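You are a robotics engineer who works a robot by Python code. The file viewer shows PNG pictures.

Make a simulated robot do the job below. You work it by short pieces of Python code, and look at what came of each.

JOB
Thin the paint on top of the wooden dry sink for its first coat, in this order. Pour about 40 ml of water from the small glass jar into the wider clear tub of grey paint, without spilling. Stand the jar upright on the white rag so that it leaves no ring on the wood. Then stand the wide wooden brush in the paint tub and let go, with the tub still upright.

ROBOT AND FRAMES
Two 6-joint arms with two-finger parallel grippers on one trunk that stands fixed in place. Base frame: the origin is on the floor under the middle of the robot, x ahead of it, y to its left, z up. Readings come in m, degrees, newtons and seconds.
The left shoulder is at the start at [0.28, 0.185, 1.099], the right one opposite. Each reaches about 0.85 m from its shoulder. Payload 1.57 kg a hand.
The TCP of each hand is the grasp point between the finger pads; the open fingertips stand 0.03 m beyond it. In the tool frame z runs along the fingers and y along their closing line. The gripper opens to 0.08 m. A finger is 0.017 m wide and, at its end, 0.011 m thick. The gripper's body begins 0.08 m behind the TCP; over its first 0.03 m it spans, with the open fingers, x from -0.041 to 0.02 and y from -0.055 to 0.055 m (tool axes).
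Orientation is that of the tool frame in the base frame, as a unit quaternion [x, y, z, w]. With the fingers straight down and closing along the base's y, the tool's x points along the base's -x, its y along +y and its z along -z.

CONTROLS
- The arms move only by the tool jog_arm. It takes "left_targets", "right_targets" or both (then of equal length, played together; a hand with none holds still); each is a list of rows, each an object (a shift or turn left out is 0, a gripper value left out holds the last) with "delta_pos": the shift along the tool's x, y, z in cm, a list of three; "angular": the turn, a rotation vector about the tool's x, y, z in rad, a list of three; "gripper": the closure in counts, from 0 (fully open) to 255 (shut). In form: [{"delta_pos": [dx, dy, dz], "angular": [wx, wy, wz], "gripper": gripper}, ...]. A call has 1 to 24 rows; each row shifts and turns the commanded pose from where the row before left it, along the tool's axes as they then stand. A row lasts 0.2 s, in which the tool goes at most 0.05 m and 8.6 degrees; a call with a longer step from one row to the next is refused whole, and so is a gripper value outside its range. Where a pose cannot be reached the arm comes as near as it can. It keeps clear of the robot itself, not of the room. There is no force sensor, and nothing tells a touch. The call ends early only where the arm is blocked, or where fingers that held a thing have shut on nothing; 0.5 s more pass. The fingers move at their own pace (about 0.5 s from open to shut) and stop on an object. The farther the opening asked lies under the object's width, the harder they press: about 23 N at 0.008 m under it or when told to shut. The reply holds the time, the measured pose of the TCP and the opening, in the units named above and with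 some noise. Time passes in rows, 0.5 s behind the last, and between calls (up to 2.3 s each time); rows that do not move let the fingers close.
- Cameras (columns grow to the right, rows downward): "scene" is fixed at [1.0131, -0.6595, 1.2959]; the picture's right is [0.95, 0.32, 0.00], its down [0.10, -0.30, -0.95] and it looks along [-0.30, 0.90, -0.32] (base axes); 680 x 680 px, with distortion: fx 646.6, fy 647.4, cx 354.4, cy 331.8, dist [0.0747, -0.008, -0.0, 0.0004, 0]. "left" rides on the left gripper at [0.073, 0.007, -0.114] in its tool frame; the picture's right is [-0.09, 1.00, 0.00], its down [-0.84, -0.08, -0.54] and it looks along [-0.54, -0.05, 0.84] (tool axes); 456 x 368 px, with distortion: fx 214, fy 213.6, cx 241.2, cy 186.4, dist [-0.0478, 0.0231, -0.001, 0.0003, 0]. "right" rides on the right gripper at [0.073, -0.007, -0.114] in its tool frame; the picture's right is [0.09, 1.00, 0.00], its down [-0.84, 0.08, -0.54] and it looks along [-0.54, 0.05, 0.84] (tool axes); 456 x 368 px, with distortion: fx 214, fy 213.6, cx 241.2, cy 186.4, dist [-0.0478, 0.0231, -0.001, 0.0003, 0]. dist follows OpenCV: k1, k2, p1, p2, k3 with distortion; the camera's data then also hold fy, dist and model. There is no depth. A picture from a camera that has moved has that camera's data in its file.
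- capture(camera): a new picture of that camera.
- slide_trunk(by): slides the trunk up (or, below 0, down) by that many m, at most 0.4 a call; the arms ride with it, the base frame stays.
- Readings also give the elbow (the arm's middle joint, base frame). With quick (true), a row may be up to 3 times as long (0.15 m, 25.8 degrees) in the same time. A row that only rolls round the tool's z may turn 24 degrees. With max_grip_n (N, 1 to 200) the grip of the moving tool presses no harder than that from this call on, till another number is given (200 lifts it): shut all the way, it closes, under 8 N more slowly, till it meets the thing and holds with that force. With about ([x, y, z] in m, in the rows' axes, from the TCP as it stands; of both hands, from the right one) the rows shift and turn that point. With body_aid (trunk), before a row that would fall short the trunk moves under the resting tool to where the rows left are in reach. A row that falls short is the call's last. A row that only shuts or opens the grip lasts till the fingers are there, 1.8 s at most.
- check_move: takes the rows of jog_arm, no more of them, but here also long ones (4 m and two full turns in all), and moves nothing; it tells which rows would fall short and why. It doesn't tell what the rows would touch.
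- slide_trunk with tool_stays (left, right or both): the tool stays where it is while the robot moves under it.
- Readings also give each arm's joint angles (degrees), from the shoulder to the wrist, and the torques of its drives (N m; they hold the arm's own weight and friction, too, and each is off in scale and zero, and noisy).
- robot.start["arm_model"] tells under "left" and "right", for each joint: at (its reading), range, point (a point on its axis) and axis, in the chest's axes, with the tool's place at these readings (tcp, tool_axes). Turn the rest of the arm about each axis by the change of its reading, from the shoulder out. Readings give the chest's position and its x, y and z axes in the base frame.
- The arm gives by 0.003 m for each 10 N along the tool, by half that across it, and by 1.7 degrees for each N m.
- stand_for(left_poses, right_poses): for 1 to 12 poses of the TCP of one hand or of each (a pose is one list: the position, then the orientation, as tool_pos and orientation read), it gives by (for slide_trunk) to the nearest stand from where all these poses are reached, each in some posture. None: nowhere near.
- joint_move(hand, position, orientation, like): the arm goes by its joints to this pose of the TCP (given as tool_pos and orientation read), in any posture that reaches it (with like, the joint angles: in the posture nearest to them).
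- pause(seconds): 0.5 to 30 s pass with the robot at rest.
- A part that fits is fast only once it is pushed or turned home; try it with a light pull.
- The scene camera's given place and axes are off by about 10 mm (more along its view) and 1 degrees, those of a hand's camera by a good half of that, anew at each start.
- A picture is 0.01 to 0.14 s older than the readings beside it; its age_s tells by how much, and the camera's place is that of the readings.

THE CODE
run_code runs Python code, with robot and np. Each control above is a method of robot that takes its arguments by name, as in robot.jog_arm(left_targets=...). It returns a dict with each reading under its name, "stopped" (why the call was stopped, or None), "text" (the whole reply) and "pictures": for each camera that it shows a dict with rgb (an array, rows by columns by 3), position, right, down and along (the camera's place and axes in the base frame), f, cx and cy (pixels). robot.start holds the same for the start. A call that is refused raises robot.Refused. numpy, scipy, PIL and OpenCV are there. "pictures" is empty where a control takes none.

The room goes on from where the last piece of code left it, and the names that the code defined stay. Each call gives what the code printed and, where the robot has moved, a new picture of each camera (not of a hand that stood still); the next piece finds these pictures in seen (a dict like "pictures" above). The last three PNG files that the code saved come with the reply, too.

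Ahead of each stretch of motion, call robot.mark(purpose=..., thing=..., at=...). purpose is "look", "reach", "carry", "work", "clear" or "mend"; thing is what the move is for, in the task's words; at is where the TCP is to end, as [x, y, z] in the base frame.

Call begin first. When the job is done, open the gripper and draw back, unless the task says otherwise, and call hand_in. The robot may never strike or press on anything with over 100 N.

Request:
begin()

```text
The code runs in /workdir/runs/start0.
clock: 0.0
left_tool_pos: [0.5273, 0.2807, 1.3494]
left_orientation: [0.001, 1.0, 0.0, 0.0]
left_width: 0.0802
left_joint angles: [20.9, -4.6, 0.0, 72.1, 0.0, 112.6, -21.0]
left_joint torques: [-0.06, -5.23, -0.05, -4.89, -0.03, 0.0, 0.03]
left_elbow: [0.286, 0.1886, 1.427]
right_tool_pos: [0.5825, -0.1046, 1.345]
right_orientation: [-0.001, 1.0, 0.0, 0.0]
right_width: 0.08
right_joint angles: [-14.9, 3.9, 0.0, 63.5, 0.0, 112.6, 14.9]
right_joint torques: [0.24, -7.22, 0.2, -5.95, -0.13, -0.01, -0.05]
right_elbow: [0.3366, -0.1735, 1.4251]
trunk travel left (down, up): [-0.694, 0.296]
chest position: [0.2793, -0.0007, 1.0996]
chest axes: [[1.0, -0.0002, -0.0001], [0.0002, 1.0, 0.0], [0.0001, 0.0, 1.0]]
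at 0 s; pictures: scene, right, left
```

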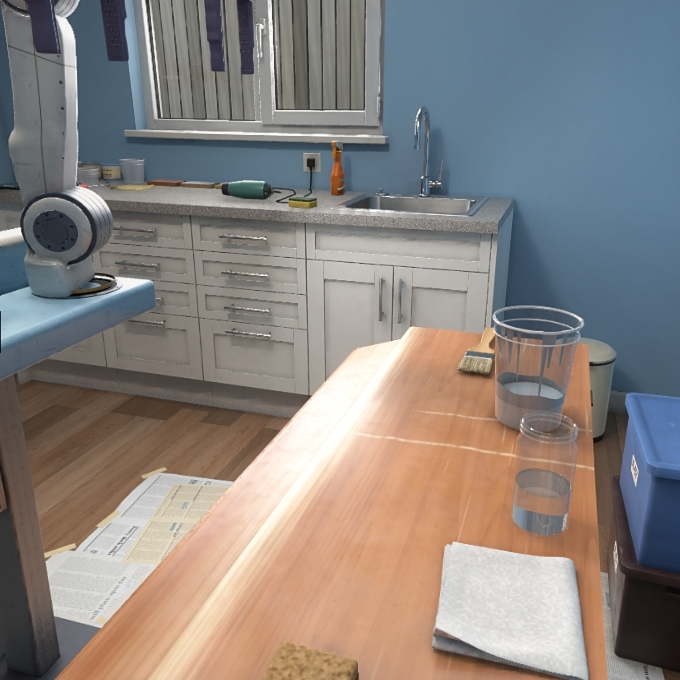

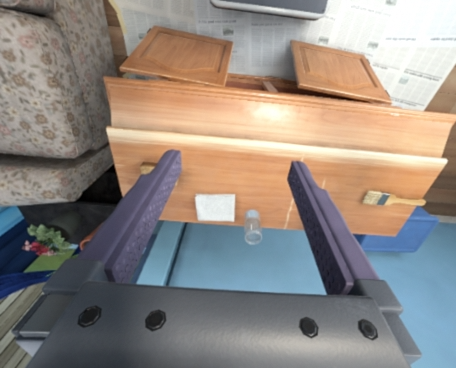

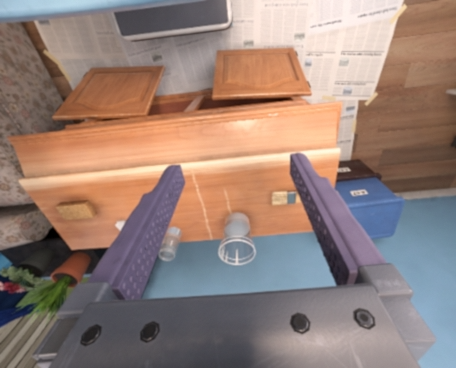

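```python
import numpy as np, cv2
from PIL import Image
S=robot.start
print(S.keys())
for k,p in S['pictures'].items():
    print(k,{a:(b if a!='rgb' else b.shape) for a,b in p.items()})
print(S['arm_model'])
def crop(p,box,s,name):
    im=Image.fromarray(np.asarray(p['rgb']).astype(np.uint8)).crop(box)
    im.resize((int(im.width*s),int(im.height*s)),Image.BICUBIC).save(name)
P=S['pictures']
crop(P['scene'],(420,280,640,560),4,'a.png')
crop(P['right'],(150,150,450,270),4,'b.png')
crop(P['left'],(110,150,350,280),5,'c.png')
```

```text
dict_keys(['stopped', 'text', 'clock', 'left_tool_pos', 'left_orientation', 'left_width', 'left_joint angles', 'left_joint torques', 'left_elbow', 'right_tool_pos', 'right_orientation', 'right_width', 'right_joint angles', 'right_joint torques', 'right_elbow', 'trunk travel left (down, up)', 'chest position', 'chest axes', 'pictures', 'arm_model'])
scene {'position': array([ 1.0131, -0.6595,  1.2959]), 'right': array([0.9476, 0.3195, 0.    ]), 'down': array([ 0.1019, -0.3022, -0.9478]), 'along': array([-0.3028,  0.8981, -0.3189]), 'f': 646.6, 'cx': 354.4, 'cy': 331.8, 'fy': 647.4, 'dist': array([ 0.0747, -0.008 , -0.    ,  0.0004,  0.    ]), 'model': 'radial', 'age_s': 0.108, 'rgb': (680, 680, 3)}
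right {'position': array([ 0.511 , -0.111 ,  1.4597]), 'right': array([-9.240e-02,  9.957e-01,  8.000e-04]), 'down': array([0.8375, 0.0773, 0.541 ]), 'along': array([ 0.5386,  0.0507, -0.841 ]), 'f': 214.0, 'cx': 241.2, 'cy': 186.4, 'fy': 213.6, 'dist': array([-0.0478,  0.0231, -0.001 ,  0.0003,  0.    ]), 'model': 'radial', 'age_s': 0.099, 'rgb': (368, 456, 3)}
left {'position': array([0.4541, 0.2861, 1.4649]), 'right': array([9.320e-02, 9.956e-01, 9.000e-04]), 'down': array([ 0.8359, -0.0787,  0.5431]), 'along': array([ 0.5408, -0.0498, -0.8396]), 'f': 214.0, 'cx': 241.2, 'cy': 186.4, 'fy': 213.6, 'dist': array([-0.0478,  0.0231, -0.001 ,  0.0003,  0.    ]), 'model': 'radial', 'age_s': 0.103, 'rgb': (368, 456, 3)}
{'left': {'at': [20.95, -4.63, 0.0, 72.07, -0.01, 112.56, -20.96], 'range': [[-112.0, 112.0], [-18.0, 155.0], [0.0, 0.0], [2.0, 147.0], [-164.0, 164.0], [-115.0, 115.0], [-172.0, 172.0]], 'point': [[-0.0001, 0.185, -0.1007], [-0.0001, 0.185, -0.0007], [-0.0075, 0.1821, 0.0976], [0.0082, 0.1881, 0.3297], [0.0759, 0.2141, 0.3983], [0.2468, 0.2795, 0.4743], [0.2468, 0.2795, 0.4043]], 'axis': [[-0.0001, 0.0, 1.0], [-0.3575, 0.9339, 0.0], [0.0, 0.0, 0.0], [-0.3575, 0.9339, 0.0], [-0.8624, -0.3302, -0.3837], [-0.3576, 0.9339, 0.0001], [0.0, -0.0001, 1.0]], 'slides': [False, False, False, False, False, False, False], 'tcp': [0.2468, 0.2795, 0.2493], 'tool_axes': [[-1.0, 0.0001, 0.0], [0.0001, 1.0, 0.0001], [0.0, 0.0001, -1.0]]}, 'right': {'at': [-14.86, 3.9, 0.0, 63.48, -0.01, 112.62, 14.88], 'range': [[-112.0, 112.0], [-18.0, 155.0], [0.0, 0.0], [2.0, 147.0], [-164.0, 164.0], [-115.0, 115.0], [-172.0, 172.0]], 'point': [[-0.0001, -0.185, -0.1007], [-0.0001, -0.185, -0.0007], [0.0064, -0.1833, 0.0977], [0.0557, -0.1702, 0.3247], [0.1257, -0.1516, 0.3934], [0.3025, -0.1047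, 0.4696], [0.3025, -0.1047, 0.3996]], 'axis': [[0.0001, 0.0, -1.0], [-0.2565, 0.9665, 0.0], [0.0, 0.0, 0.0], [-0.2565, 0.9665, 0.0], [0.8922, 0.2368, 0.3847], [-0.2565, 0.9666, -0.0001], [0.0001, -0.0001, -1.0]], 'slides': [False, False, False, False, False, False, False], 'tcp': [0.3025, -0.1047, 0.2446], 'tool_axes': [[-1.0, 0.0003, -0.0001], [0.0003, 1.0, -0.0001], [0.0001, -0.0001, -1.0]]}}
at 0 s; pictures: a.png, b.png, c.png
```

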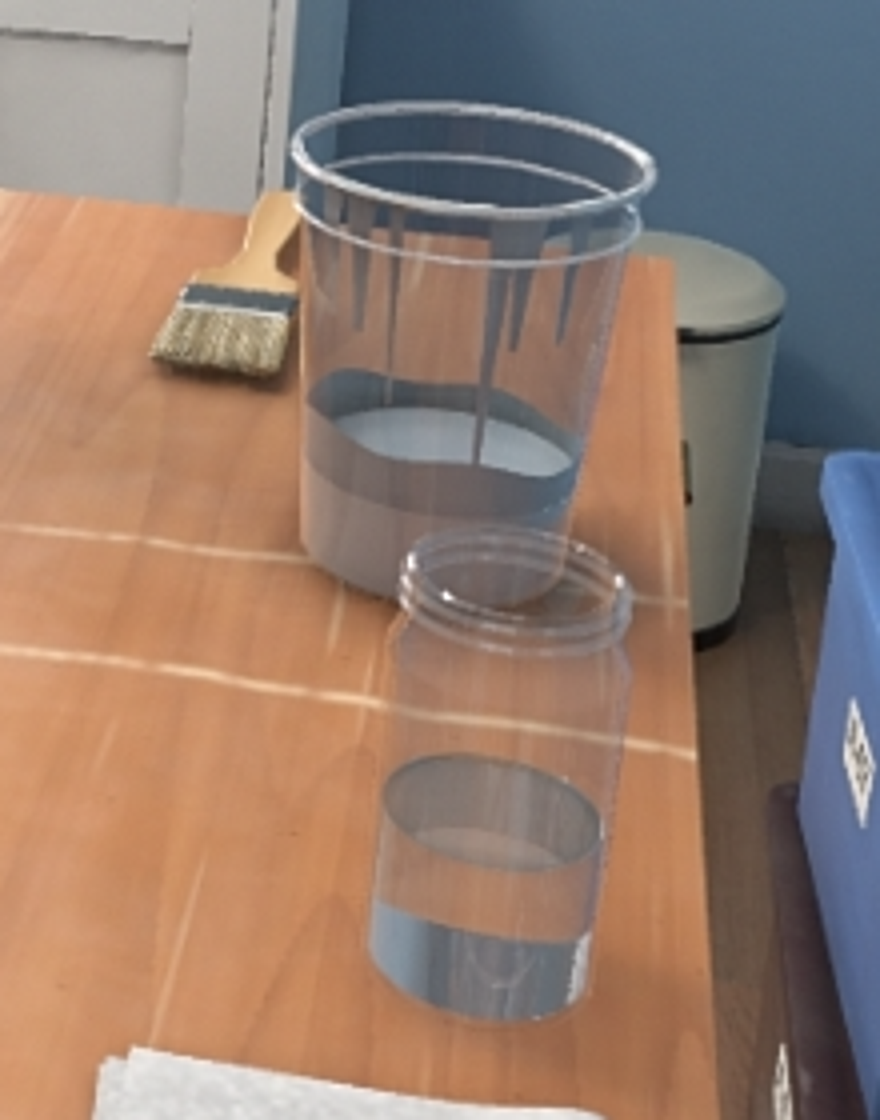

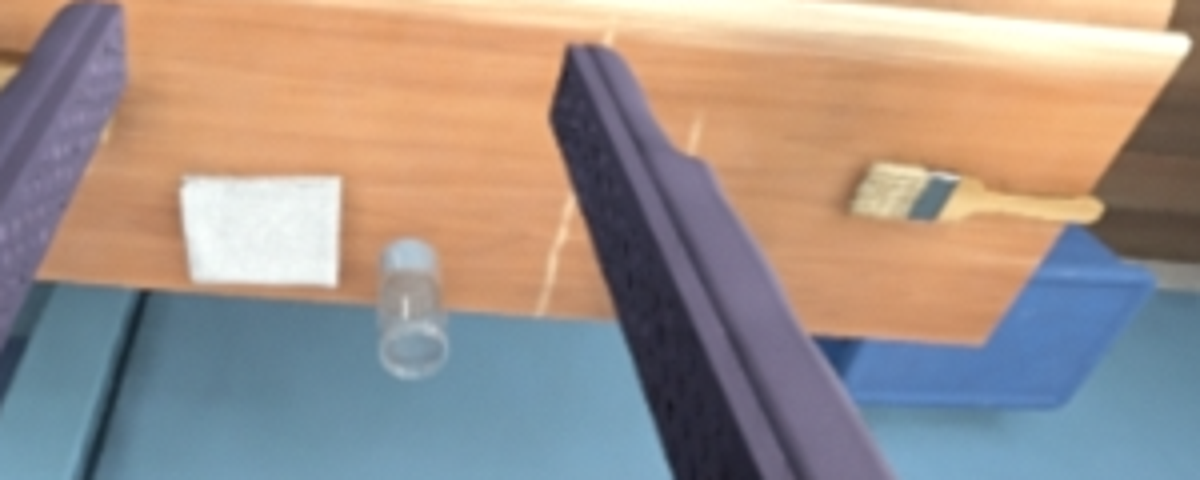

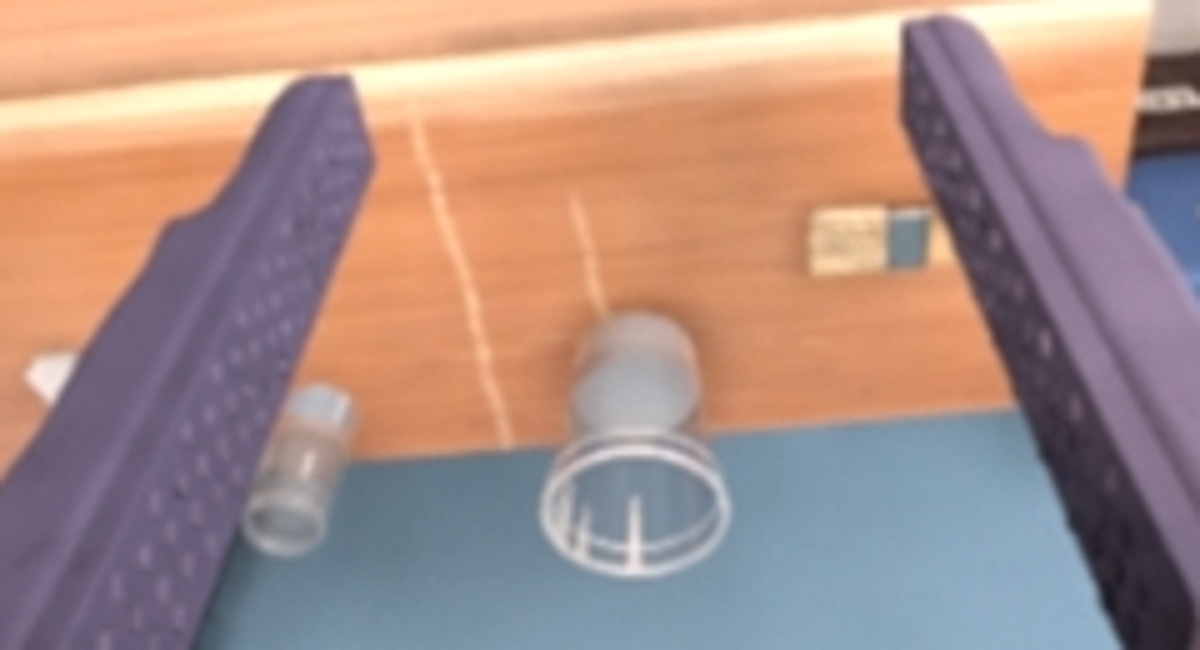

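```python
def cap(cam,n=1):
    ps=[robot.capture(camera=cam)['pictures'][cam] for _ in range(n)]
    p=dict(ps[-1]); p['rgb']=np.mean([np.asarray(q['rgb'],float) for q in ps],0)
    for k in ('position','right','down','along'): p[k]=np.mean([q[k] for q in ps],0)
    return p
from PIL import ImageDraw
def crop(p,box,s,name,grid=10,pts=None,lines=None,gain=None):
    a=np.asarray(p['rgb'],float)
    if gain is not None:
        sub=a[box[1]:box[3],box[0]:box[2]]; m=sub.mean((0,1)); a=(a-m)*gain+128
    im=Image.fromarray(np.clip(a,0,255).astype(np.uint8)).crop(box)
    im=im.resize((int(im.width*s),int(im.height*s)),Image.BICUBIC)
    d=ImageDraw.Draw(im)
    f=lambda u,v:((u-box[0]+.5)*s,(v-box[1]+.5)*s)
    if grid:
        for u in range((box[0]//grid+1)*grid,box[2],grid):
            x=f(u,0)[0]; d.line([(x,0),(x,8)],fill=(255,255,0)); 
            if u%(2*grid)==0: d.text((x-8,9),str(u),fill=(255,255,0))
        for v in range((box[1]//grid+1)*grid,box[3],grid):
            y=f(0,v)[1]; d.line([(0,y),(8,y)],fill=(255,255,0)); 
            if v%(2*grid)==0: d.text((10,y-5),str(v),fill=(255,255,0))
    if pts is not None:
        for u,v in pts:
            x,y=f(u,v); d.ellipse([x-1.2,y-1.2,x+1.2,y+1.2],fill=(0,255,0))
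    if lines is not None:
        for L in lines: d.line([f(u,v) for u,v in L],fill=(255,0,0))
    im.save(name)
A={c:cap(c,6) for c in ('scene','left','right')}
crop(A['scene'],(240,290,640,680),3,'a.png')
crop(A['right'],(90,60,456,270),4,'b.png')
crop(A['left'],(0,80,366,290),4,'c.png')
```

```text
at 0 s; pictures: a.png, b.png, c.png
```

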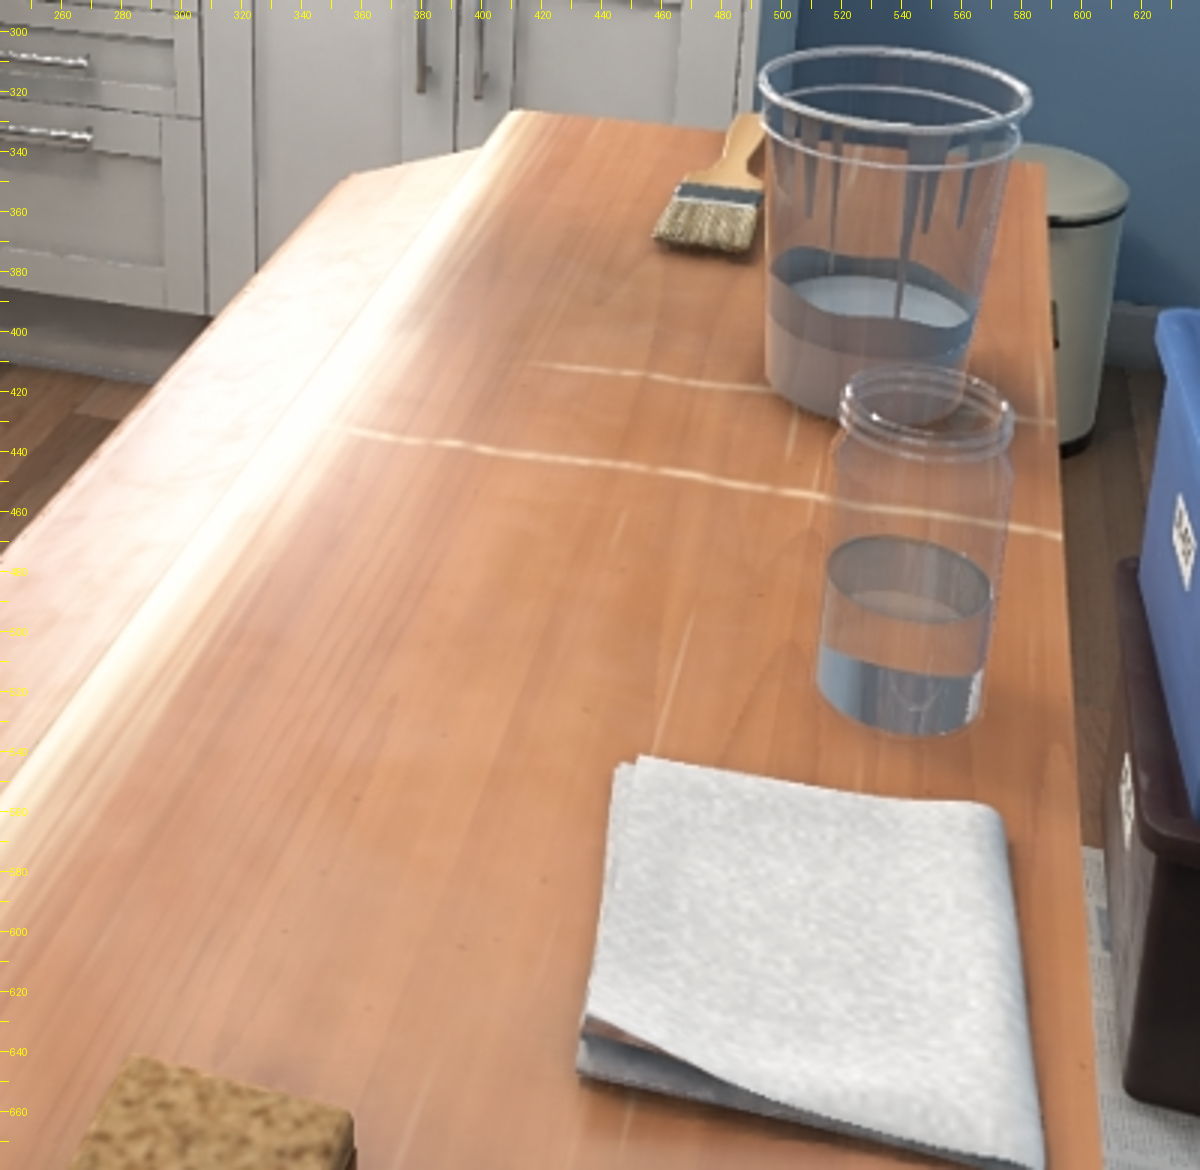

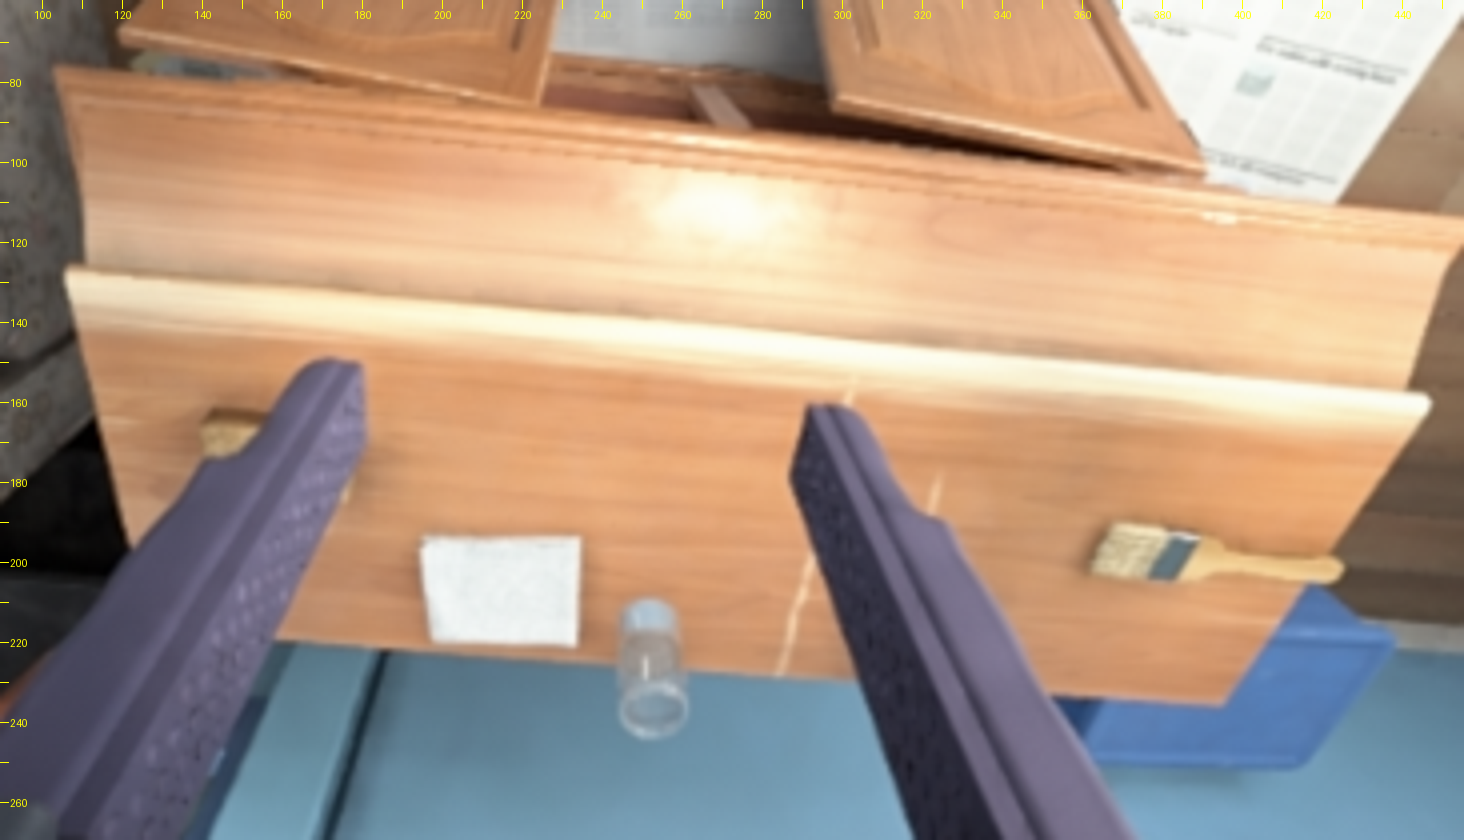

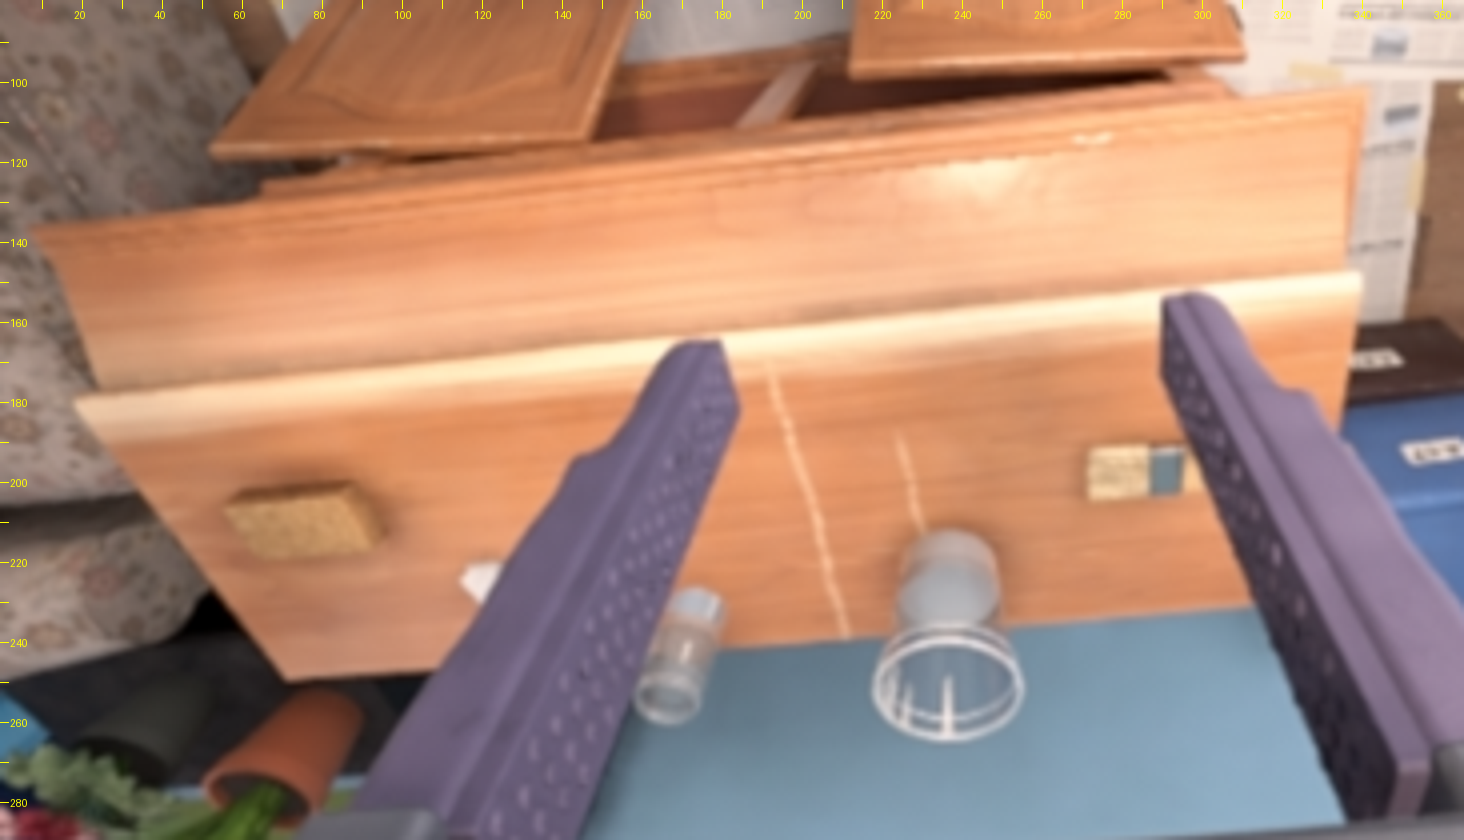

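```python
from scipy.spatial.transform import Rotation as Rot, Slerp
from scipy.optimize import least_squares
np.set_printoptions(precision=4,suppress=True,linewidth=150)
corr={'scene':np.zeros(6),'left':np.zeros(6),'right':np.zeros(6)}
for c in A: A[c]['name']=c
def pose(p,cr=None):
    cr=corr[p['name']] if cr is None else cr
    R=np.array([p['right'],p['down'],p['along']]).T
    U,_,Vt=np.linalg.svd(R);R=U@Vt
    return np.array(p['position'])+R@cr[:3], R@Rot.from_rotvec(cr[3:]).as_matrix()
def proj(p,X,cr=None):
    t,R=pose(p,cr); q=(np.atleast_2d(X)-t)@R
    x=q[:,0]/q[:,2];y=q[:,1]/q[:,2];k1,k2,p1,p2,k3=p['dist'];r=x*x+y*y
    g=1+k1*r+k2*r*r+k3*r**3
    return np.c_[p['f']*(x*g+2*p1*x*y+p2*(r+2*x*x))+p['cx'],p['fy']*(y*g+p1*(r+2*y*y)+2*p2*x*y)+p['cy']]
def ray(p,uv,cr=None):
    t,R=pose(p,cr);K=np.array([[p['f'],0,p['cx']],[0,p['fy'],p['cy']],[0,0,1.]])
    n=cv2.undistortPointsIter(np.array(uv,float).reshape(1,1,2),K,np.array(p['dist'],float),None,None,(3,50,1e-9)).ravel()
    d=R@np.r_[n,1];return t,d/np.linalg.norm(d)
def onz(p,uv,z):
    t,d=ray(p,uv);return t+d*(z-t[2])/d[2]
def tri(obs):
    M=np.zeros((3,3));b=np.zeros(3)
    for p,uv in obs:
        t,d=ray(p,uv);Q=np.eye(3)-np.outer(d,d);M+=Q;b+=Q@t
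    return np.linalg.solve(M,b)
def uc(box,s): return lambda x,y:(box[0]+x/s-.5,box[1]+y/s-.5)
s_=lambda x,y:(A['scene'],uc((240,290),3)(x,y)); r_=lambda x,y:(A['right'],uc((90,60),4)(x,y)); l_=lambda x,y:(A['left'],uc((0,80),4)(x,y))
O={'C1':[s_(1046,164),r_(1224,704)],'C2':[s_(515,111),r_(1431,398),l_(1361,273)],
'scr1':[s_(1061,538),r_(781,675),l_(847,637)],'rag1':[s_(640,756),r_(581,537)],'rag2':[s_(1000,805),r_(577,646)],
'rag3':[s_(587,1013),r_(422,538),l_(461,572)],
'br1':[s_(655,236),r_(1113,523),l_(1089,449)],'br2':[s_(748,248),r_(1091,573),l_(1089,499)],
'jart':[s_(928,402),r_(654,708),l_(670,696)],'tubt':[s_(895,89),l_(948,689)],'scr2':[s_(530,364),r_(940,474),l_(898,428)],
'C3':[r_(66,269),l_(76,401)],'C4':[r_(55,67),l_(30,229)],'C5':[s_(345,177),l_(1368,90)],
'd1':[r_(120,38),l_(211,153)],'d2':[r_(540,105),l_(588,137)],'d3':[r_(833,107),l_(852,74)],'d4':[r_(1205,175),l_(1243,58)]}
def BA(O):
    names=list(O);X0=np.array([tri(O[n]) for n in names]);cs=['scene','left','right']
    sig={'scene':np.r_[.006,.006,.012,[.01]*3],'left':np.r_[[.004]*3,[.006]*3],'right':np.r_[[.004]*3,[.006]*3]}
    def f(v):
        cr={c:v[6*i:6*i+6] for i,c in enumerate(cs)};X=v[18:].reshape(-1,3);r=[cr[c]/sig[c] for c in cs]
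        for n,x in zip(names,X):
            for p,uv in O[n]: r.append((proj(p,x,cr[p['name']])[0]-uv)/(1.0 if p['name']=='scene' else .5))
        return np.concatenate(r)
    s=least_squares(f,np.r_[np.zeros(18),X0.ravel()],loss='soft_l1')
    for i,c in enumerate(cs): corr[c]=s.x[6*i:6*i+6];print(c,corr[c])
    X=dict(zip(names,s.x[18:].reshape(-1,3)))
    for n,x0 in zip(names,X0): print(n,x0,X[n],[np.round(proj(p,X[n])[0]-uv,1) for p,uv in O[n]])
    return X
X=BA(O)
```

```text
scene [-0.0027  0.0042  0.0029 -0.0198  0.013  -0.0008]
left [-0.0004 -0.0011  0.0002  0.0041  0.0046  0.0034]
right [ 0.0007  0.0039 -0.0009 -0.0027 -0.0008 -0.0132]
C1 [1.0548 0.5389 0.8887] [1.0763 0.5721 0.8547] [array([-0.4,  0.5]), array([0.1, 0.3])]
C2 [0.7245 0.5468 0.885 ] [0.7342 0.5692 0.8516] [array([-1.4,  0.9]), array([0.1, 0.1]), array([0.1, 0.3])]
scr1 [1.0637 0.1092 0.8746] [1.0768 0.1111 0.8568] [array([ 0.5, -0.8]), array([-0.6, -0.3]), array([ 0.1, -0.4])]
rag1 [ 0.9233 -0.0915  0.8741] [ 0.9355 -0.0925  0.8598] [array([-0.3,  0.2]), array([0.1, 0.3])]
rag2 [ 1.0391 -0.0866  0.8806] [ 1.052  -0.0866  0.8666] [array([ 0.2, -0.2]), array([-0.1, -0.2])]
rag3 [ 0.9329 -0.2227  0.8869] [ 0.9426 -0.2267  0.8752] [array([-0.5,  0.1]), array([-0.1,  0.8]), array([ 0.3, -0.1])]
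br1 [0.8555 0.3446 0.8897] [0.8677 0.3545 0.8652] [array([0.2, 0. ]), array([ 0.1, -0.1]), array([-0.1,  0.1])]
br2 [0.9063 0.3447 0.8902] [0.9194 0.3543 0.8667] [array([ 0.4, -0.9]), array([-0.4, -0.3]), array([ 0.2, -0.1])]
jart [ 1.0067 -0.0214  0.9858] [ 1.017  -0.0216  0.9736] [array([-0.3,  0.6]), array([0.5, 0.2]), array([-0.2,  0.3])]
tubt [0.9776 0.2239 1.0264] [0.9901 0.2234 1.0072] [array([-0.1,  0.1]), array([0. , 0.1])]
scr2 [0.8255 0.1901 0.8799] [0.8359 0.1945 0.857 ] [array([ 2.3, -0.3]), array([ 0.2, -1.5]), array([-0.3,  0. ])]
C3 [ 0.7272 -0.4644  0.8847] [ 0.7398 -0.4848  0.8604] [array([0. , 0.2]), array([-0.1, -0.3])]
C4 [ 0.6068 -0.4766  0.8211] [ 0.6154 -0.502   0.7898] [array([-0., -0.]), array([0., 0.])]
C5 [0.6038 0.5598 0.8266] [0.6118 0.5823 0.7854] [array([ 0.3, -0.1]), array([-0.1, -0.1])]
d1 [ 0.6194 -0.5858  0.5058] [ 0.6305 -0.6229  0.4513] [array([-0. , -0.3]), array([0.1, 0.3])]
d2 [ 0.6511 -0.1678  0.473 ] [ 0.6585 -0.1766  0.4341] [array([0. , 0.5]), array([-0.1, -0.5])]
d3 [0.62   0.1435 0.4647] [0.6237 0.1456 0.433 ] [array([-0. , -0.1]), array([0. , 0.1])]
d4 [0.6426 0.5702 0.4756] [0.6448 0.5852 0.4441] [array([0., 0.]), array([-0., -0.])]
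at 0 s; pictures: none, as the robot has not moved
```

```python
A['scene']=cap('scene',16);A['scene']['name']='scene'
crop(A['scene'],(500,400,595,545),9,'a.png',grid=5,gain=2)
crop(A['scene'],(480,295,595,440),9,'b.png',grid=5,gain=1.5)
crop(A['right'],(350,175,440,220),14,'c.png',grid=5)
```

```text
at 0 s; pictures: a.png, b.png, c.png
```

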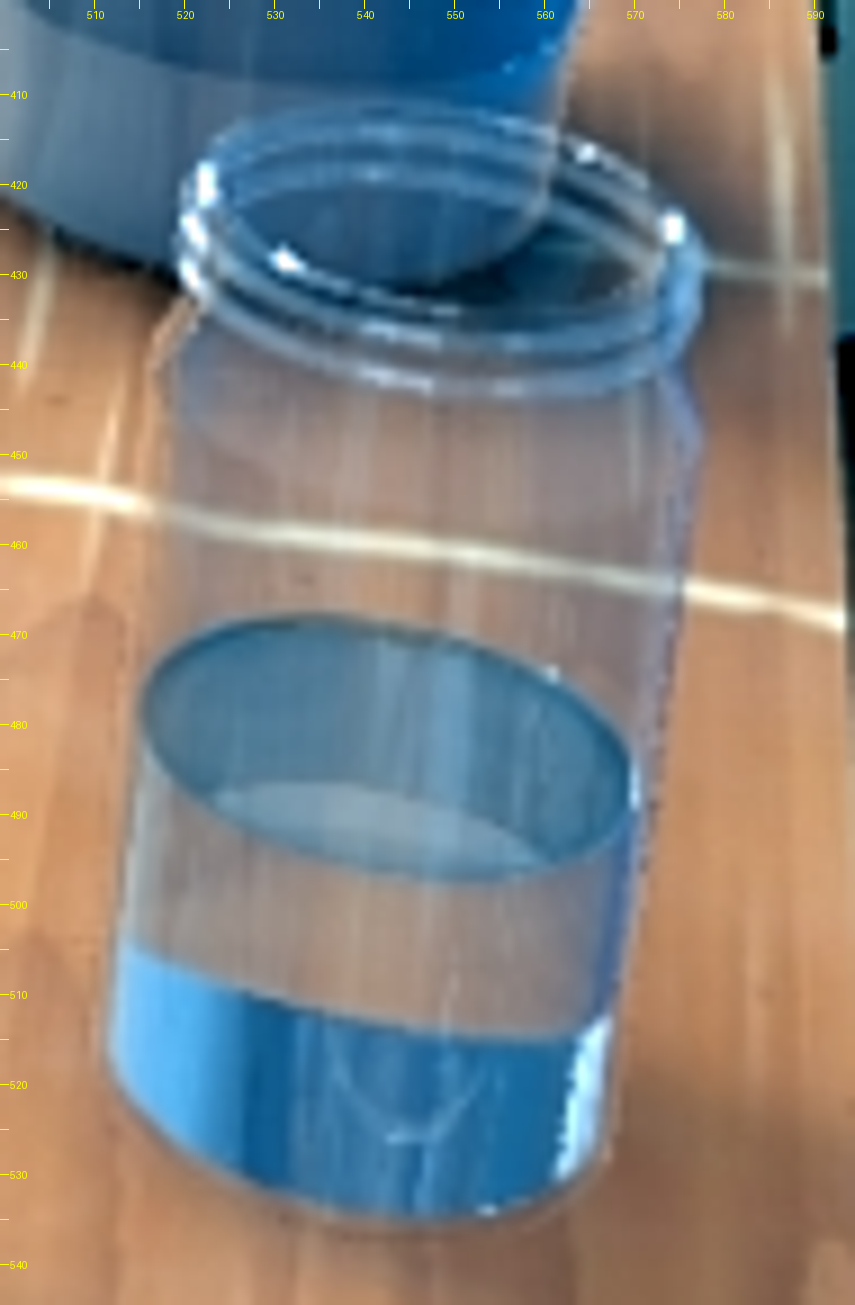

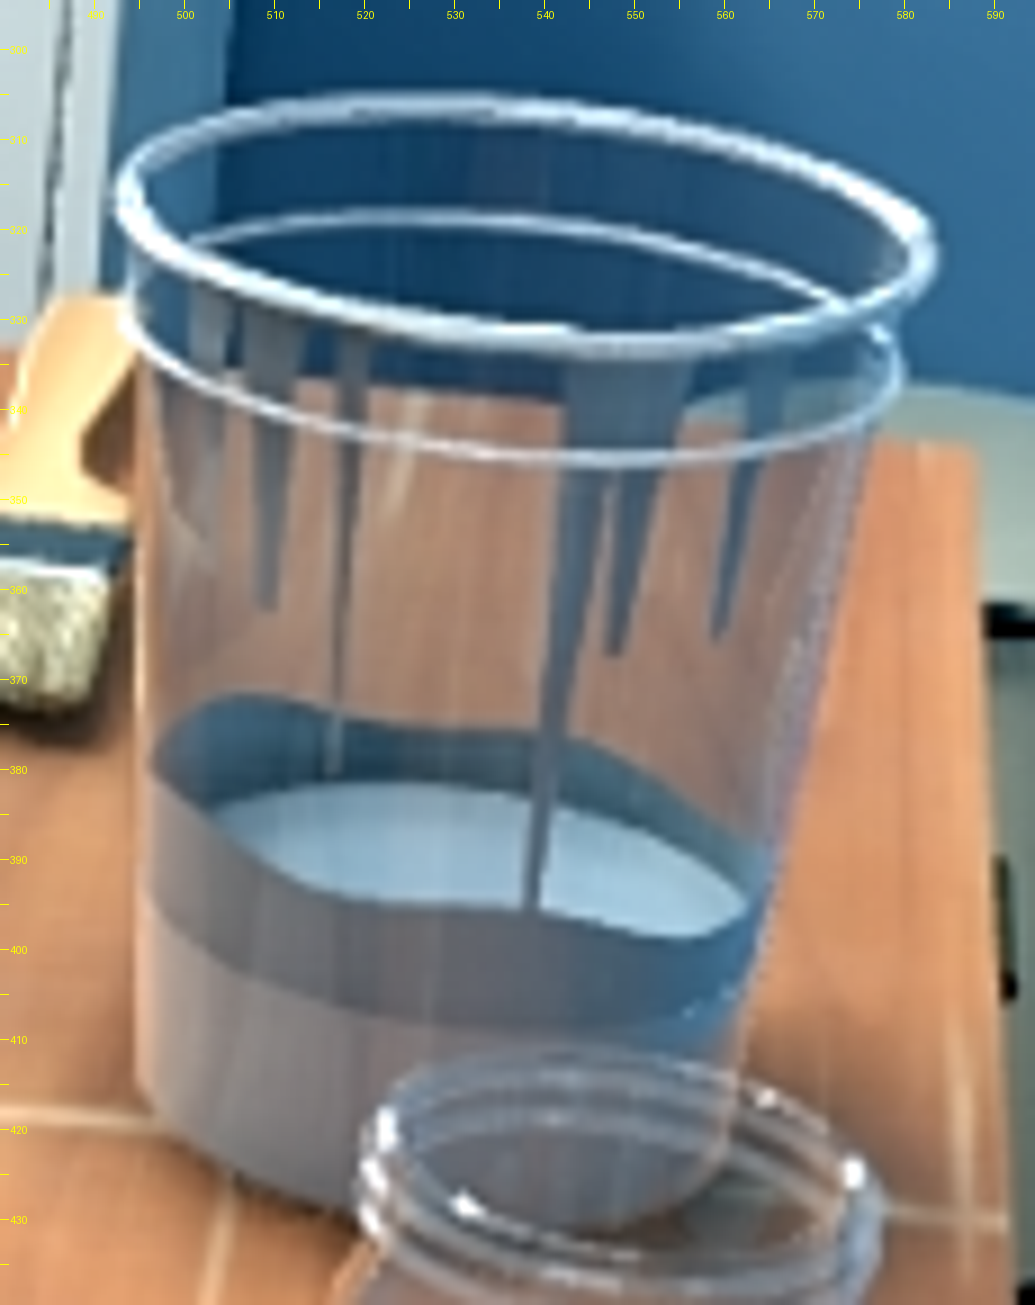

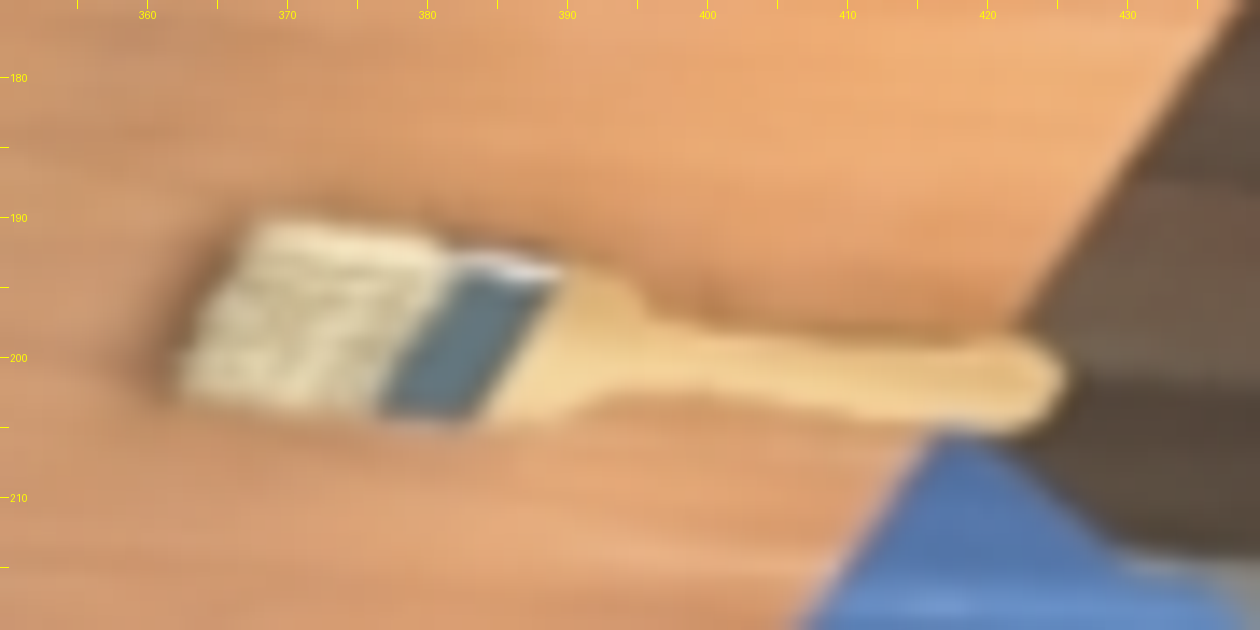

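```python
def circ(c,r,n=180,R=np.eye(3)):
    a=np.linspace(0,2*np.pi,n);return np.array(c)+np.c_[r*np.cos(a),r*np.sin(a),0*a]@R.T
def fitc(p,uvs,y=None,z=None,z0=.9):
    def f(v):
        zz=v[3] if z is None else z
        Q=np.array([onz(p,u,zz) for u in uvs]);r=np.hypot(Q[:,0]-v[0],Q[:,1]-v[1])-v[2]
        return np.r_[r,0 if y is None else (v[1]-y)*10]
    Q=np.array([onz(p,u,z or z0) for u in uvs]).mean(0)
    s=least_squares(f,[Q[0],Q[1],.03,z or z0]);return s.x,np.abs(s.fun).max()
ja=uc((500,400),9);tb=uc((480,295),9)
J={'water':[ja(*q) for q in [(141,705),(180,648),(250,620),(330,613),(450,630),(550,672),(615,730),(637,785),(605,845),(550,870),(470,882),(350,868),(250,832),(180,782)]],
'bot':[ja(*q) for q in [(106,1050),(140,1125),(200,1172),(300,1218),(420,1235),(520,1222),(590,1180),(612,1140)]],
'wbot':[ja(*q) for q in [(110,1050),(145,1118),(200,1165),(300,1205),(420,1222),(520,1208),(580,1172),(600,1135)]],
'top':[ja(*q) for q in [(205,180),(240,135),(320,108),(400,104),(500,120),(587,152),(650,195),(673,230),(640,290),(550,312),(440,308),(350,288),(286,260)]],
'thr2':[ja(*q) for q in [(187,268),(230,315),(300,355),(400,381),(510,389),(600,378),(670,345),(370,172),(480,184)]]}
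T={'top':[tb(*q) for q in [(127,190),(180,140),(300,110),(440,101),(600,113),(750,147),(870,195),(925,255),(870,305),(750,338),(620,345),(450,330),(300,298),(180,252)]],
'ring':[tb(*q) for q in [(127,315),(250,228),(420,215),(600,230),(780,275),(897,370),(800,440),(620,459),(450,447),(280,412)]],
'bot':[tb(*q) for q in [(137,1085),(190,1145),(270,1190),(350,1215),(600,1220),(690,1190),(728,1150)]],
'paint':[tb(*q) for q in [(150,895),(220,965),(330,1008),(450,1028),(600,1030),(720,1000),(230,815),(320,790),(420,783),(520,795),(620,820),(700,860)]]}
for k,v in J.items(): print('jar',k,fitc(A['scene'],v,y=-.0216))
for k,v in T.items(): print('tub',k,fitc(A['scene'],v,y=.2234))
bb=uc((350,175),14)
for n,q in dict(b1=(250,220),b2=(172,398),f1=(455,250),f2=(378,418),f3=(565,265),f4=(478,424),n1=(700,325),n2=(680,392),h1=(980,345),h2=(950,428),end=(1062,385)).items(): print(n,onz(A['right'],bb(*q),.866))
```

```text
jar water (array([ 1.0174, -0.0216,  0.0283,  0.9048]), np.float64(0.000492605532575744))
jar bot (array([ 1.0178, -0.0216,  0.0293,  0.8576]), np.float64(0.00031646551209187773))
jar wbot (array([ 1.0172, -0.0216,  0.0285,  0.8586]), np.float64(0.0005313195523007734))
jar top (array([ 1.0165, -0.0216,  0.0254,  0.9757]), np.float64(0.00047923952890409))
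jar thr2 (array([ 1.016 , -0.0216,  0.0266,  0.9663]), np.float64(0.0009820810332429666))
tub top (array([0.9891, 0.2234, 0.0575, 1.0083]), np.float64(0.000880534167862955))
tub ring (array([0.9889, 0.2234, 0.0559, 0.9898]), np.float64(0.0007654842380096574))
tub bot (array([0.9888, 0.2234, 0.0458, 0.8595]), np.float64(0.0009743459893172338))
tub paint (array([0.9907, 0.2234, 0.0465, 0.8932]), np.float64(0.002710235047441896))
b1 [0.8678 0.3523 0.866 ]
b2 [0.9218 0.3556 0.866 ]
f1 [0.8709 0.4068 0.866 ]
f2 [0.9225 0.4111 0.866 ]
f3 [0.8723 0.4363 0.866 ]
f4 [0.9217 0.4378 0.866 ]
n1 [0.8861 0.4792 0.866 ]
n2 [0.9065 0.4848 0.866 ]
h1 [0.8845 0.5533 0.866 ]
h2 [0.9103 0.5604 0.866 ]
end [0.8942 0.5814 0.866 ]
at 0 s; pictures: none, as the robot has not moved
```

```python
AM=S['arm_model'];CH=np.array(S['chest position'])
def fk(h,q,ch=None,all=False):
    ch=CH if ch is None else ch
    m=AM[h];R=np.eye(3);t=np.zeros(3);pts=[]
    for i in range(7):
        ax=np.array(m['axis'][i]);p=np.array(m['point'][i]);pts.append(R@p+t+ch)
        if np.linalg.norm(ax)<.5: continue
        Ri=Rot.from_rotvec(ax/np.linalg.norm(ax)*np.radians(q[i]-m['at'][i])).as_matrix()
        t=t+R@(p-Ri@p);R=R@Ri
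    o=(R@np.array(m['tcp'])+t+ch,R@np.array(m['tool_axes']).T)
    return o+(np.array(pts),) if all else o
def ik(h,p,R,q0,ch=None):
    idx=[0,1,3,4,5,6];rg=np.array(AM[h]['range'])[idx]
    def full(v):
        q=np.zeros(7);q[idx]=v;return q
    def f(v):
        pp,RR=fk(h,full(v),ch);return np.r_[(pp-p)*1000,Rot.from_matrix(RR.T@R).as_rotvec()*200,(v-np.array(q0)[idx])*.002]
    s=least_squares(f,np.clip(np.array(q0,float)[idx],rg[:,0]+.01,rg[:,1]-.01),bounds=(rg[:,0],rg[:,1]))
    return full(s.x),np.linalg.norm(s.fun[:6])
def Rz(a): return Rot.from_euler('z',a,degrees=True).as_matrix()
def Ry(a): return Rot.from_euler('y',a,degrees=True).as_matrix()
def Rx(a): return Rot.from_euler('x',a,degrees=True).as_matrix()
RD=np.diag([-1.,1,-1])
def Rside(az,pitch): return Rz(az)@Ry(-(90-pitch))@RD
ZT=.857;jar=np.array([1.017,-.0216]);tub=np.array([.989,.2234]);rag=np.array([.997,-.157])
for h,azp in (('right',30),('left',0)):
  sh=CH[:2]+[0,.185 if h=='left' else -.185]
  for phi in (20,25):
    hg=.068
    az=np.degrees(np.arctan2(*(jar-sh)[::-1]));q=np.array([0,60,0,60,0,-20,0.])
    print(h,phi)
    R=Rside(az,phi)
    for d in (.16,.1,0):
        q,e=ik(h,np.r_[jar,ZT+hg]-d*R[:,2],R,q);print(' grasp',d,q.round(0),round(e,1))
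    for th in (0,20,40,60,78):
        Rj=Rz(azp)@Rx(-th);lip=np.r_[tub,1.008+.035]-Rz(azp)@[0,.015+(.075*max(0,60-th)/60),0]
        p=lip-Rj@[0,.025,.118-hg];q,e=ik(h,p,Rj@Rside(0,phi),q);print(' pour',th,p,q.round(0),round(e,1))
    az=np.degrees(np.arctan2(*(rag-sh)[::-1]));q,e=ik(h,np.r_[rag,ZT+hg+.01],Rside(az,phi),[0,60,0,60,0,-20,0.]);print(' rag',q.round(0),round(e,1))
```

```text
right 20
 grasp 0.16 [-13.  43.   0. 115.  -0. -48.   0.] 0.0
 grasp 0.1 [-13.  52.   0. 100.  -0. -41.   0.] 0.0
 grasp 0 [-13.  68.   0.  68.  -0. -26.   0.] 0.0
 pour 0 [1.0465 0.1238 0.993 ] [ -19.   80.    0.   27. -108.  -11.  104.] 0.0
 pour 20 [1.0418 0.132  1.0046] [-23.  76.   0.  34. -14.  -2.  -7.] 0.0
 pour 40 [1.0346 0.1443 1.0208] [ -26.   74.    0.   38. -126.   11.   87.] 0.0
 pour 60 [1.0244 0.1621 1.0397] [ -30.   74.    0.   39. -125.   21.   69.] 0.0
 pour 78 [1.0236 0.1636 1.0571] [ -31.   74.    0.   39. -131.   27.   57.] 0.0
 rag [ -2.  61.   0.  82.  -0. -34.   0.] 0.0
right 25
 grasp 0.16 [-13.  40.   0. 112.  -0. -37.   0.] 0.0
 grasp 0.1 [-13.  49.   0.  98.  -0. -32.   0.] 0.0
 grasp 0 [-13.  67.   0.  67.  -0. -19.   0.] 0.0
 pour 0 [1.0465 0.1238 0.993 ] [ -19.   85.    0.   13. -150.  -20.  147.] 1.9
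 pour 20 [1.0418 0.132  1.0046] [ -22.   75.    0.   33. -164.   -4.  143.] 9.6
 pour 40 [1.0346 0.1443 1.0208] [-27.  76.   0.  31. -80.  13.  42.] 0.0
 pour 60 [1.0244 0.1621 1.0397] [ -31.   76.    0.   32. -102.   23.   45.] 0.0
 pour 78 [1.0236 0.1636 1.0571] [ -32.   77.    0.   31. -114.   29.   41.] 0.0
 rag [ -2.  60.   0.  81.  -0. -26.   0.] 0.0
left 20
 grasp 0.16 [-16.  44.   0. 112.  -0. -46.   0.] 0.0
 grasp 0.1 [-16.  53.   0.  97.  -0. -40.   0.] 0.0
 grasp 0 [-16.  70.   0.  64.  -0. -24.   0.] 0.0
 pour 0 [0.989  0.1084 0.993 ] [ -9.  54.   0.  85.  17. -30. -12.] 0.0
 pour 20 [0.989  0.1178 1.0046] [ -5.  52.   0.  87.  -5. -30.  24.] 0.0
 pour 40 [0.989  0.1321 1.0208] [ -0.  52.   0.  87. -22. -35.  57.] 0.0
 pour 60 [0.989  0.1526 1.0397] [  4.  52.   0.  87. -32. -43.  82.] 0.0
 pour 78 [0.989  0.1543 1.0571] [  5.  53.   0.  86. -33. -50. 100.] 0.0
 rag [-25.  74.   0.  51.  -0. -16.   0.] 0.0
left 25
 grasp 0.16 [-16.  41.   0. 109.  -0. -35.   0.] 0.0
 grasp 0.1 [-16.  50.   0.  95.  -0. -30.   0.] 0.0
 grasp 0 [-16.  69.   0.  62.  -0. -16.   0.] 0.0
 pour 0 [0.989  0.1084 0.993 ] [ -9.  52.   0.  83.  21. -22. -16.] 0.0
 pour 20 [0.989  0.1178 1.0046] [ -4.  51.   0.  85. -13. -23.  31.] 0.0
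 pour 40 [0.989  0.1321 1.0208] [  1.  51.   0.  85. -34. -31.  67.] 0.0
 pour 60 [0.989  0.1526 1.0397] [  6.  52.   0.  84. -44. -41.  92.] 0.0
 pour 78 [0.989  0.1543 1.0571] [  7.  53.   0.  84. -43. -50. 107.] 0.0
 rag [-25.  74.   0.  48.  -0.  -7.   0.] 0.0
at 0 s; pictures: none, as the robot has not moved
```

```python
SHL=CH[:2]+[0,.185]
azj=np.degrees(np.arctan2(*(jar-SHL)[::-1]))
Rg=Rside(azj,25);pg=np.r_[jar,ZT+.06];pre=pg-.13*Rg[:,2]
q0=np.array(S['left_joint angles']);q1,e=ik('left',pre,Rg,[-16,45,0,100,0,-30,0]);print(pre,q1,e)
for s in np.linspace(0,1,11):
    p,R,pts=fk('left',q0+(q1-q0)*s,all=True);print(p,R[:,2],'cam',p+R@[.073,0,-.114],'tubdist',np.linalg.norm((p+.03*R[:,2])[:2]-tub).round(3))
```

```text
[0.9035 0.0101 0.9719] [-15.5834  46.7072   0.     102.2445  -0.0227 -33.9495   0.0159] 1.0362365869748006e-05
[0.5261 0.2785 1.3486] [-0.0016 -0.0007 -1.    ] cam [0.4533 0.2787 1.4627] tubdist 0.466
[0.6012 0.2842 1.3102] [ 0.1067  0.0331 -0.9937] cam [0.5165 0.2827 1.4158] tubdist 0.39
[0.6718 0.2793 1.2699] [ 0.2173  0.0526 -0.9747] cam [0.5759 0.2777 1.3654] tubdist 0.316
[0.7359 0.2644 1.2285] [ 0.3277  0.0576 -0.943 ] cam [0.6298 0.2646 1.3125] tubdist 0.247
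[0.7919 0.2409 1.1868] [ 0.4348  0.0482 -0.8992] cam [0.6769 0.2442 1.2581] tubdist 0.185
[0.8384 0.2102 1.1455] [ 0.536   0.025  -0.8438] cam [0.7162 0.2179 1.2032] tubdist 0.135
[0.8743 0.174  1.1055] [ 0.6287 -0.0108 -0.7776] cam [0.7467 0.1868 1.1488] tubdist 0.108
[0.8989 0.134  1.0675] [ 0.7106 -0.0576 -0.7013] cam [0.7679 0.1526 1.0957] tubdist 0.114
[0.9119 0.0921 1.0322] [ 0.7796 -0.1135 -0.6159] cam [0.7794 0.1168 1.045 ] tubdist 0.145
[0.9133 0.0502 1.0001] [ 0.8341 -0.1764 -0.5226] cam [0.7815 0.0808 0.9975] tubdist 0.186
[0.9035 0.0101 0.9719] [ 0.8729 -0.2436 -0.4226] cam [0.7743 0.0461 0.954 ] tubdist 0.228
at 0 s; pictures: none, as the robot has not moved
```

```python
def quat(R): return Rot.from_matrix(R).as_quat().tolist()
def show(r,h='left'):
    global last; last=r
    print('t',r['clock'],'stopped',r['stopped'],'pos',r[h+'_tool_pos'],'ori',r[h+'_orientation'],'w',r[h+'_width'],'\n q',r[h+'_joint angles'],'tau',r[h+'_joint torques'],'chest',r['chest position'])
robot.mark(purpose='reach',thing='small glass jar',at=pre.tolist())
r=robot.joint_move(hand='left',position=pre.tolist(),orientation=quat(Rg),like=q1.tolist());show(r)
```

```text
t 4.0 stopped None pos [0.9042, 0.0083, 0.973] ori [0.115, 0.834, -0.074, 0.534] w 0.0802 
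 q [-15.7, 46.8, 0.0, 102.4, 0.0, -34.4, 0.0] tau [0.43, -16.3, -0.06, -4.43, -0.09, -1.06, 0.06] chest [0.2793, -0.0007, 1.0996]
at 4 s; pictures: scene, left
```

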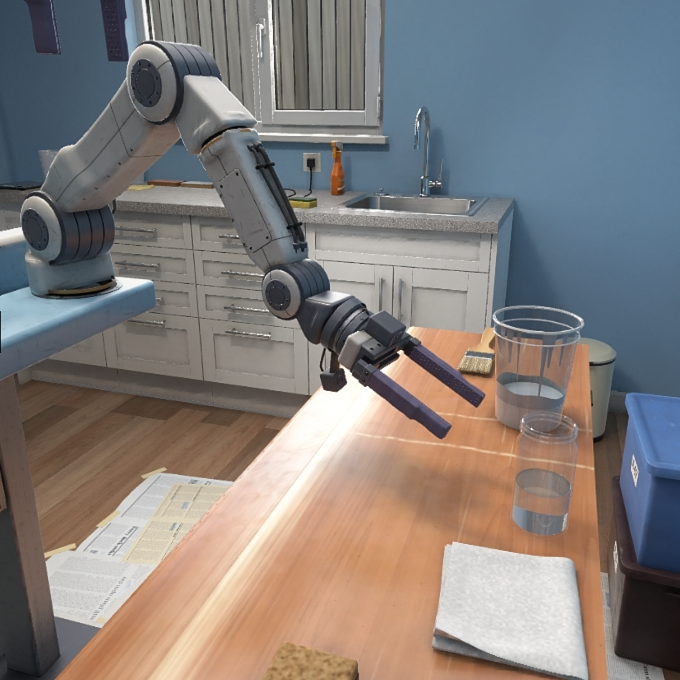

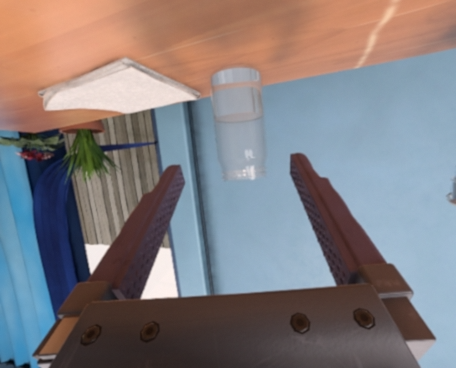

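```python
def capn(c,n=8):
    p=cap(c,n);p['name']=c;return p
def tool(r=None,h='left'):
    r=last if r is None else r
    return np.array(r[h+'_tool_pos']),Rot.from_quat(r[h+'_orientation']).as_matrix()
B={'scene':capn('scene'),'left':capn('left',12)}
rr=robot.capture(camera='left');print(rr['text'])
p,R=tool()
G=np.array([[sx*.0085,sy*y,.03] for sx in(-1,1) for sy in (-1,1) for y in (.04,.051)]+[[x,y,z] for x in(-.041,.02) for y in(-.055,.055) for z in(-.08,-.11)]+[[.073,.007,-.114],[0,0,-.225]])
crop(B['scene'],(250,240,510,460),5,'a.png',pts=proj(B['scene'],p+G@R.T))
pts=np.vstack([proj(B['left'],circ([*jar,z],rad,40)) for z,rad in((.8576,.0293),(.9048,.0283),(.9757,.0254))]+[proj(B['left'],X[k]) for k in('rag1','rag2','rag3','scr1')])
crop(B['left'],(180,55,300,195),8,'b.png',grid=5,gain=2)
crop(B['left'],(0,0,456,230),3,'c.png',pts=pts)
```

```text
taken
at 4 s; pictures: a.png, b.png, c.png
```

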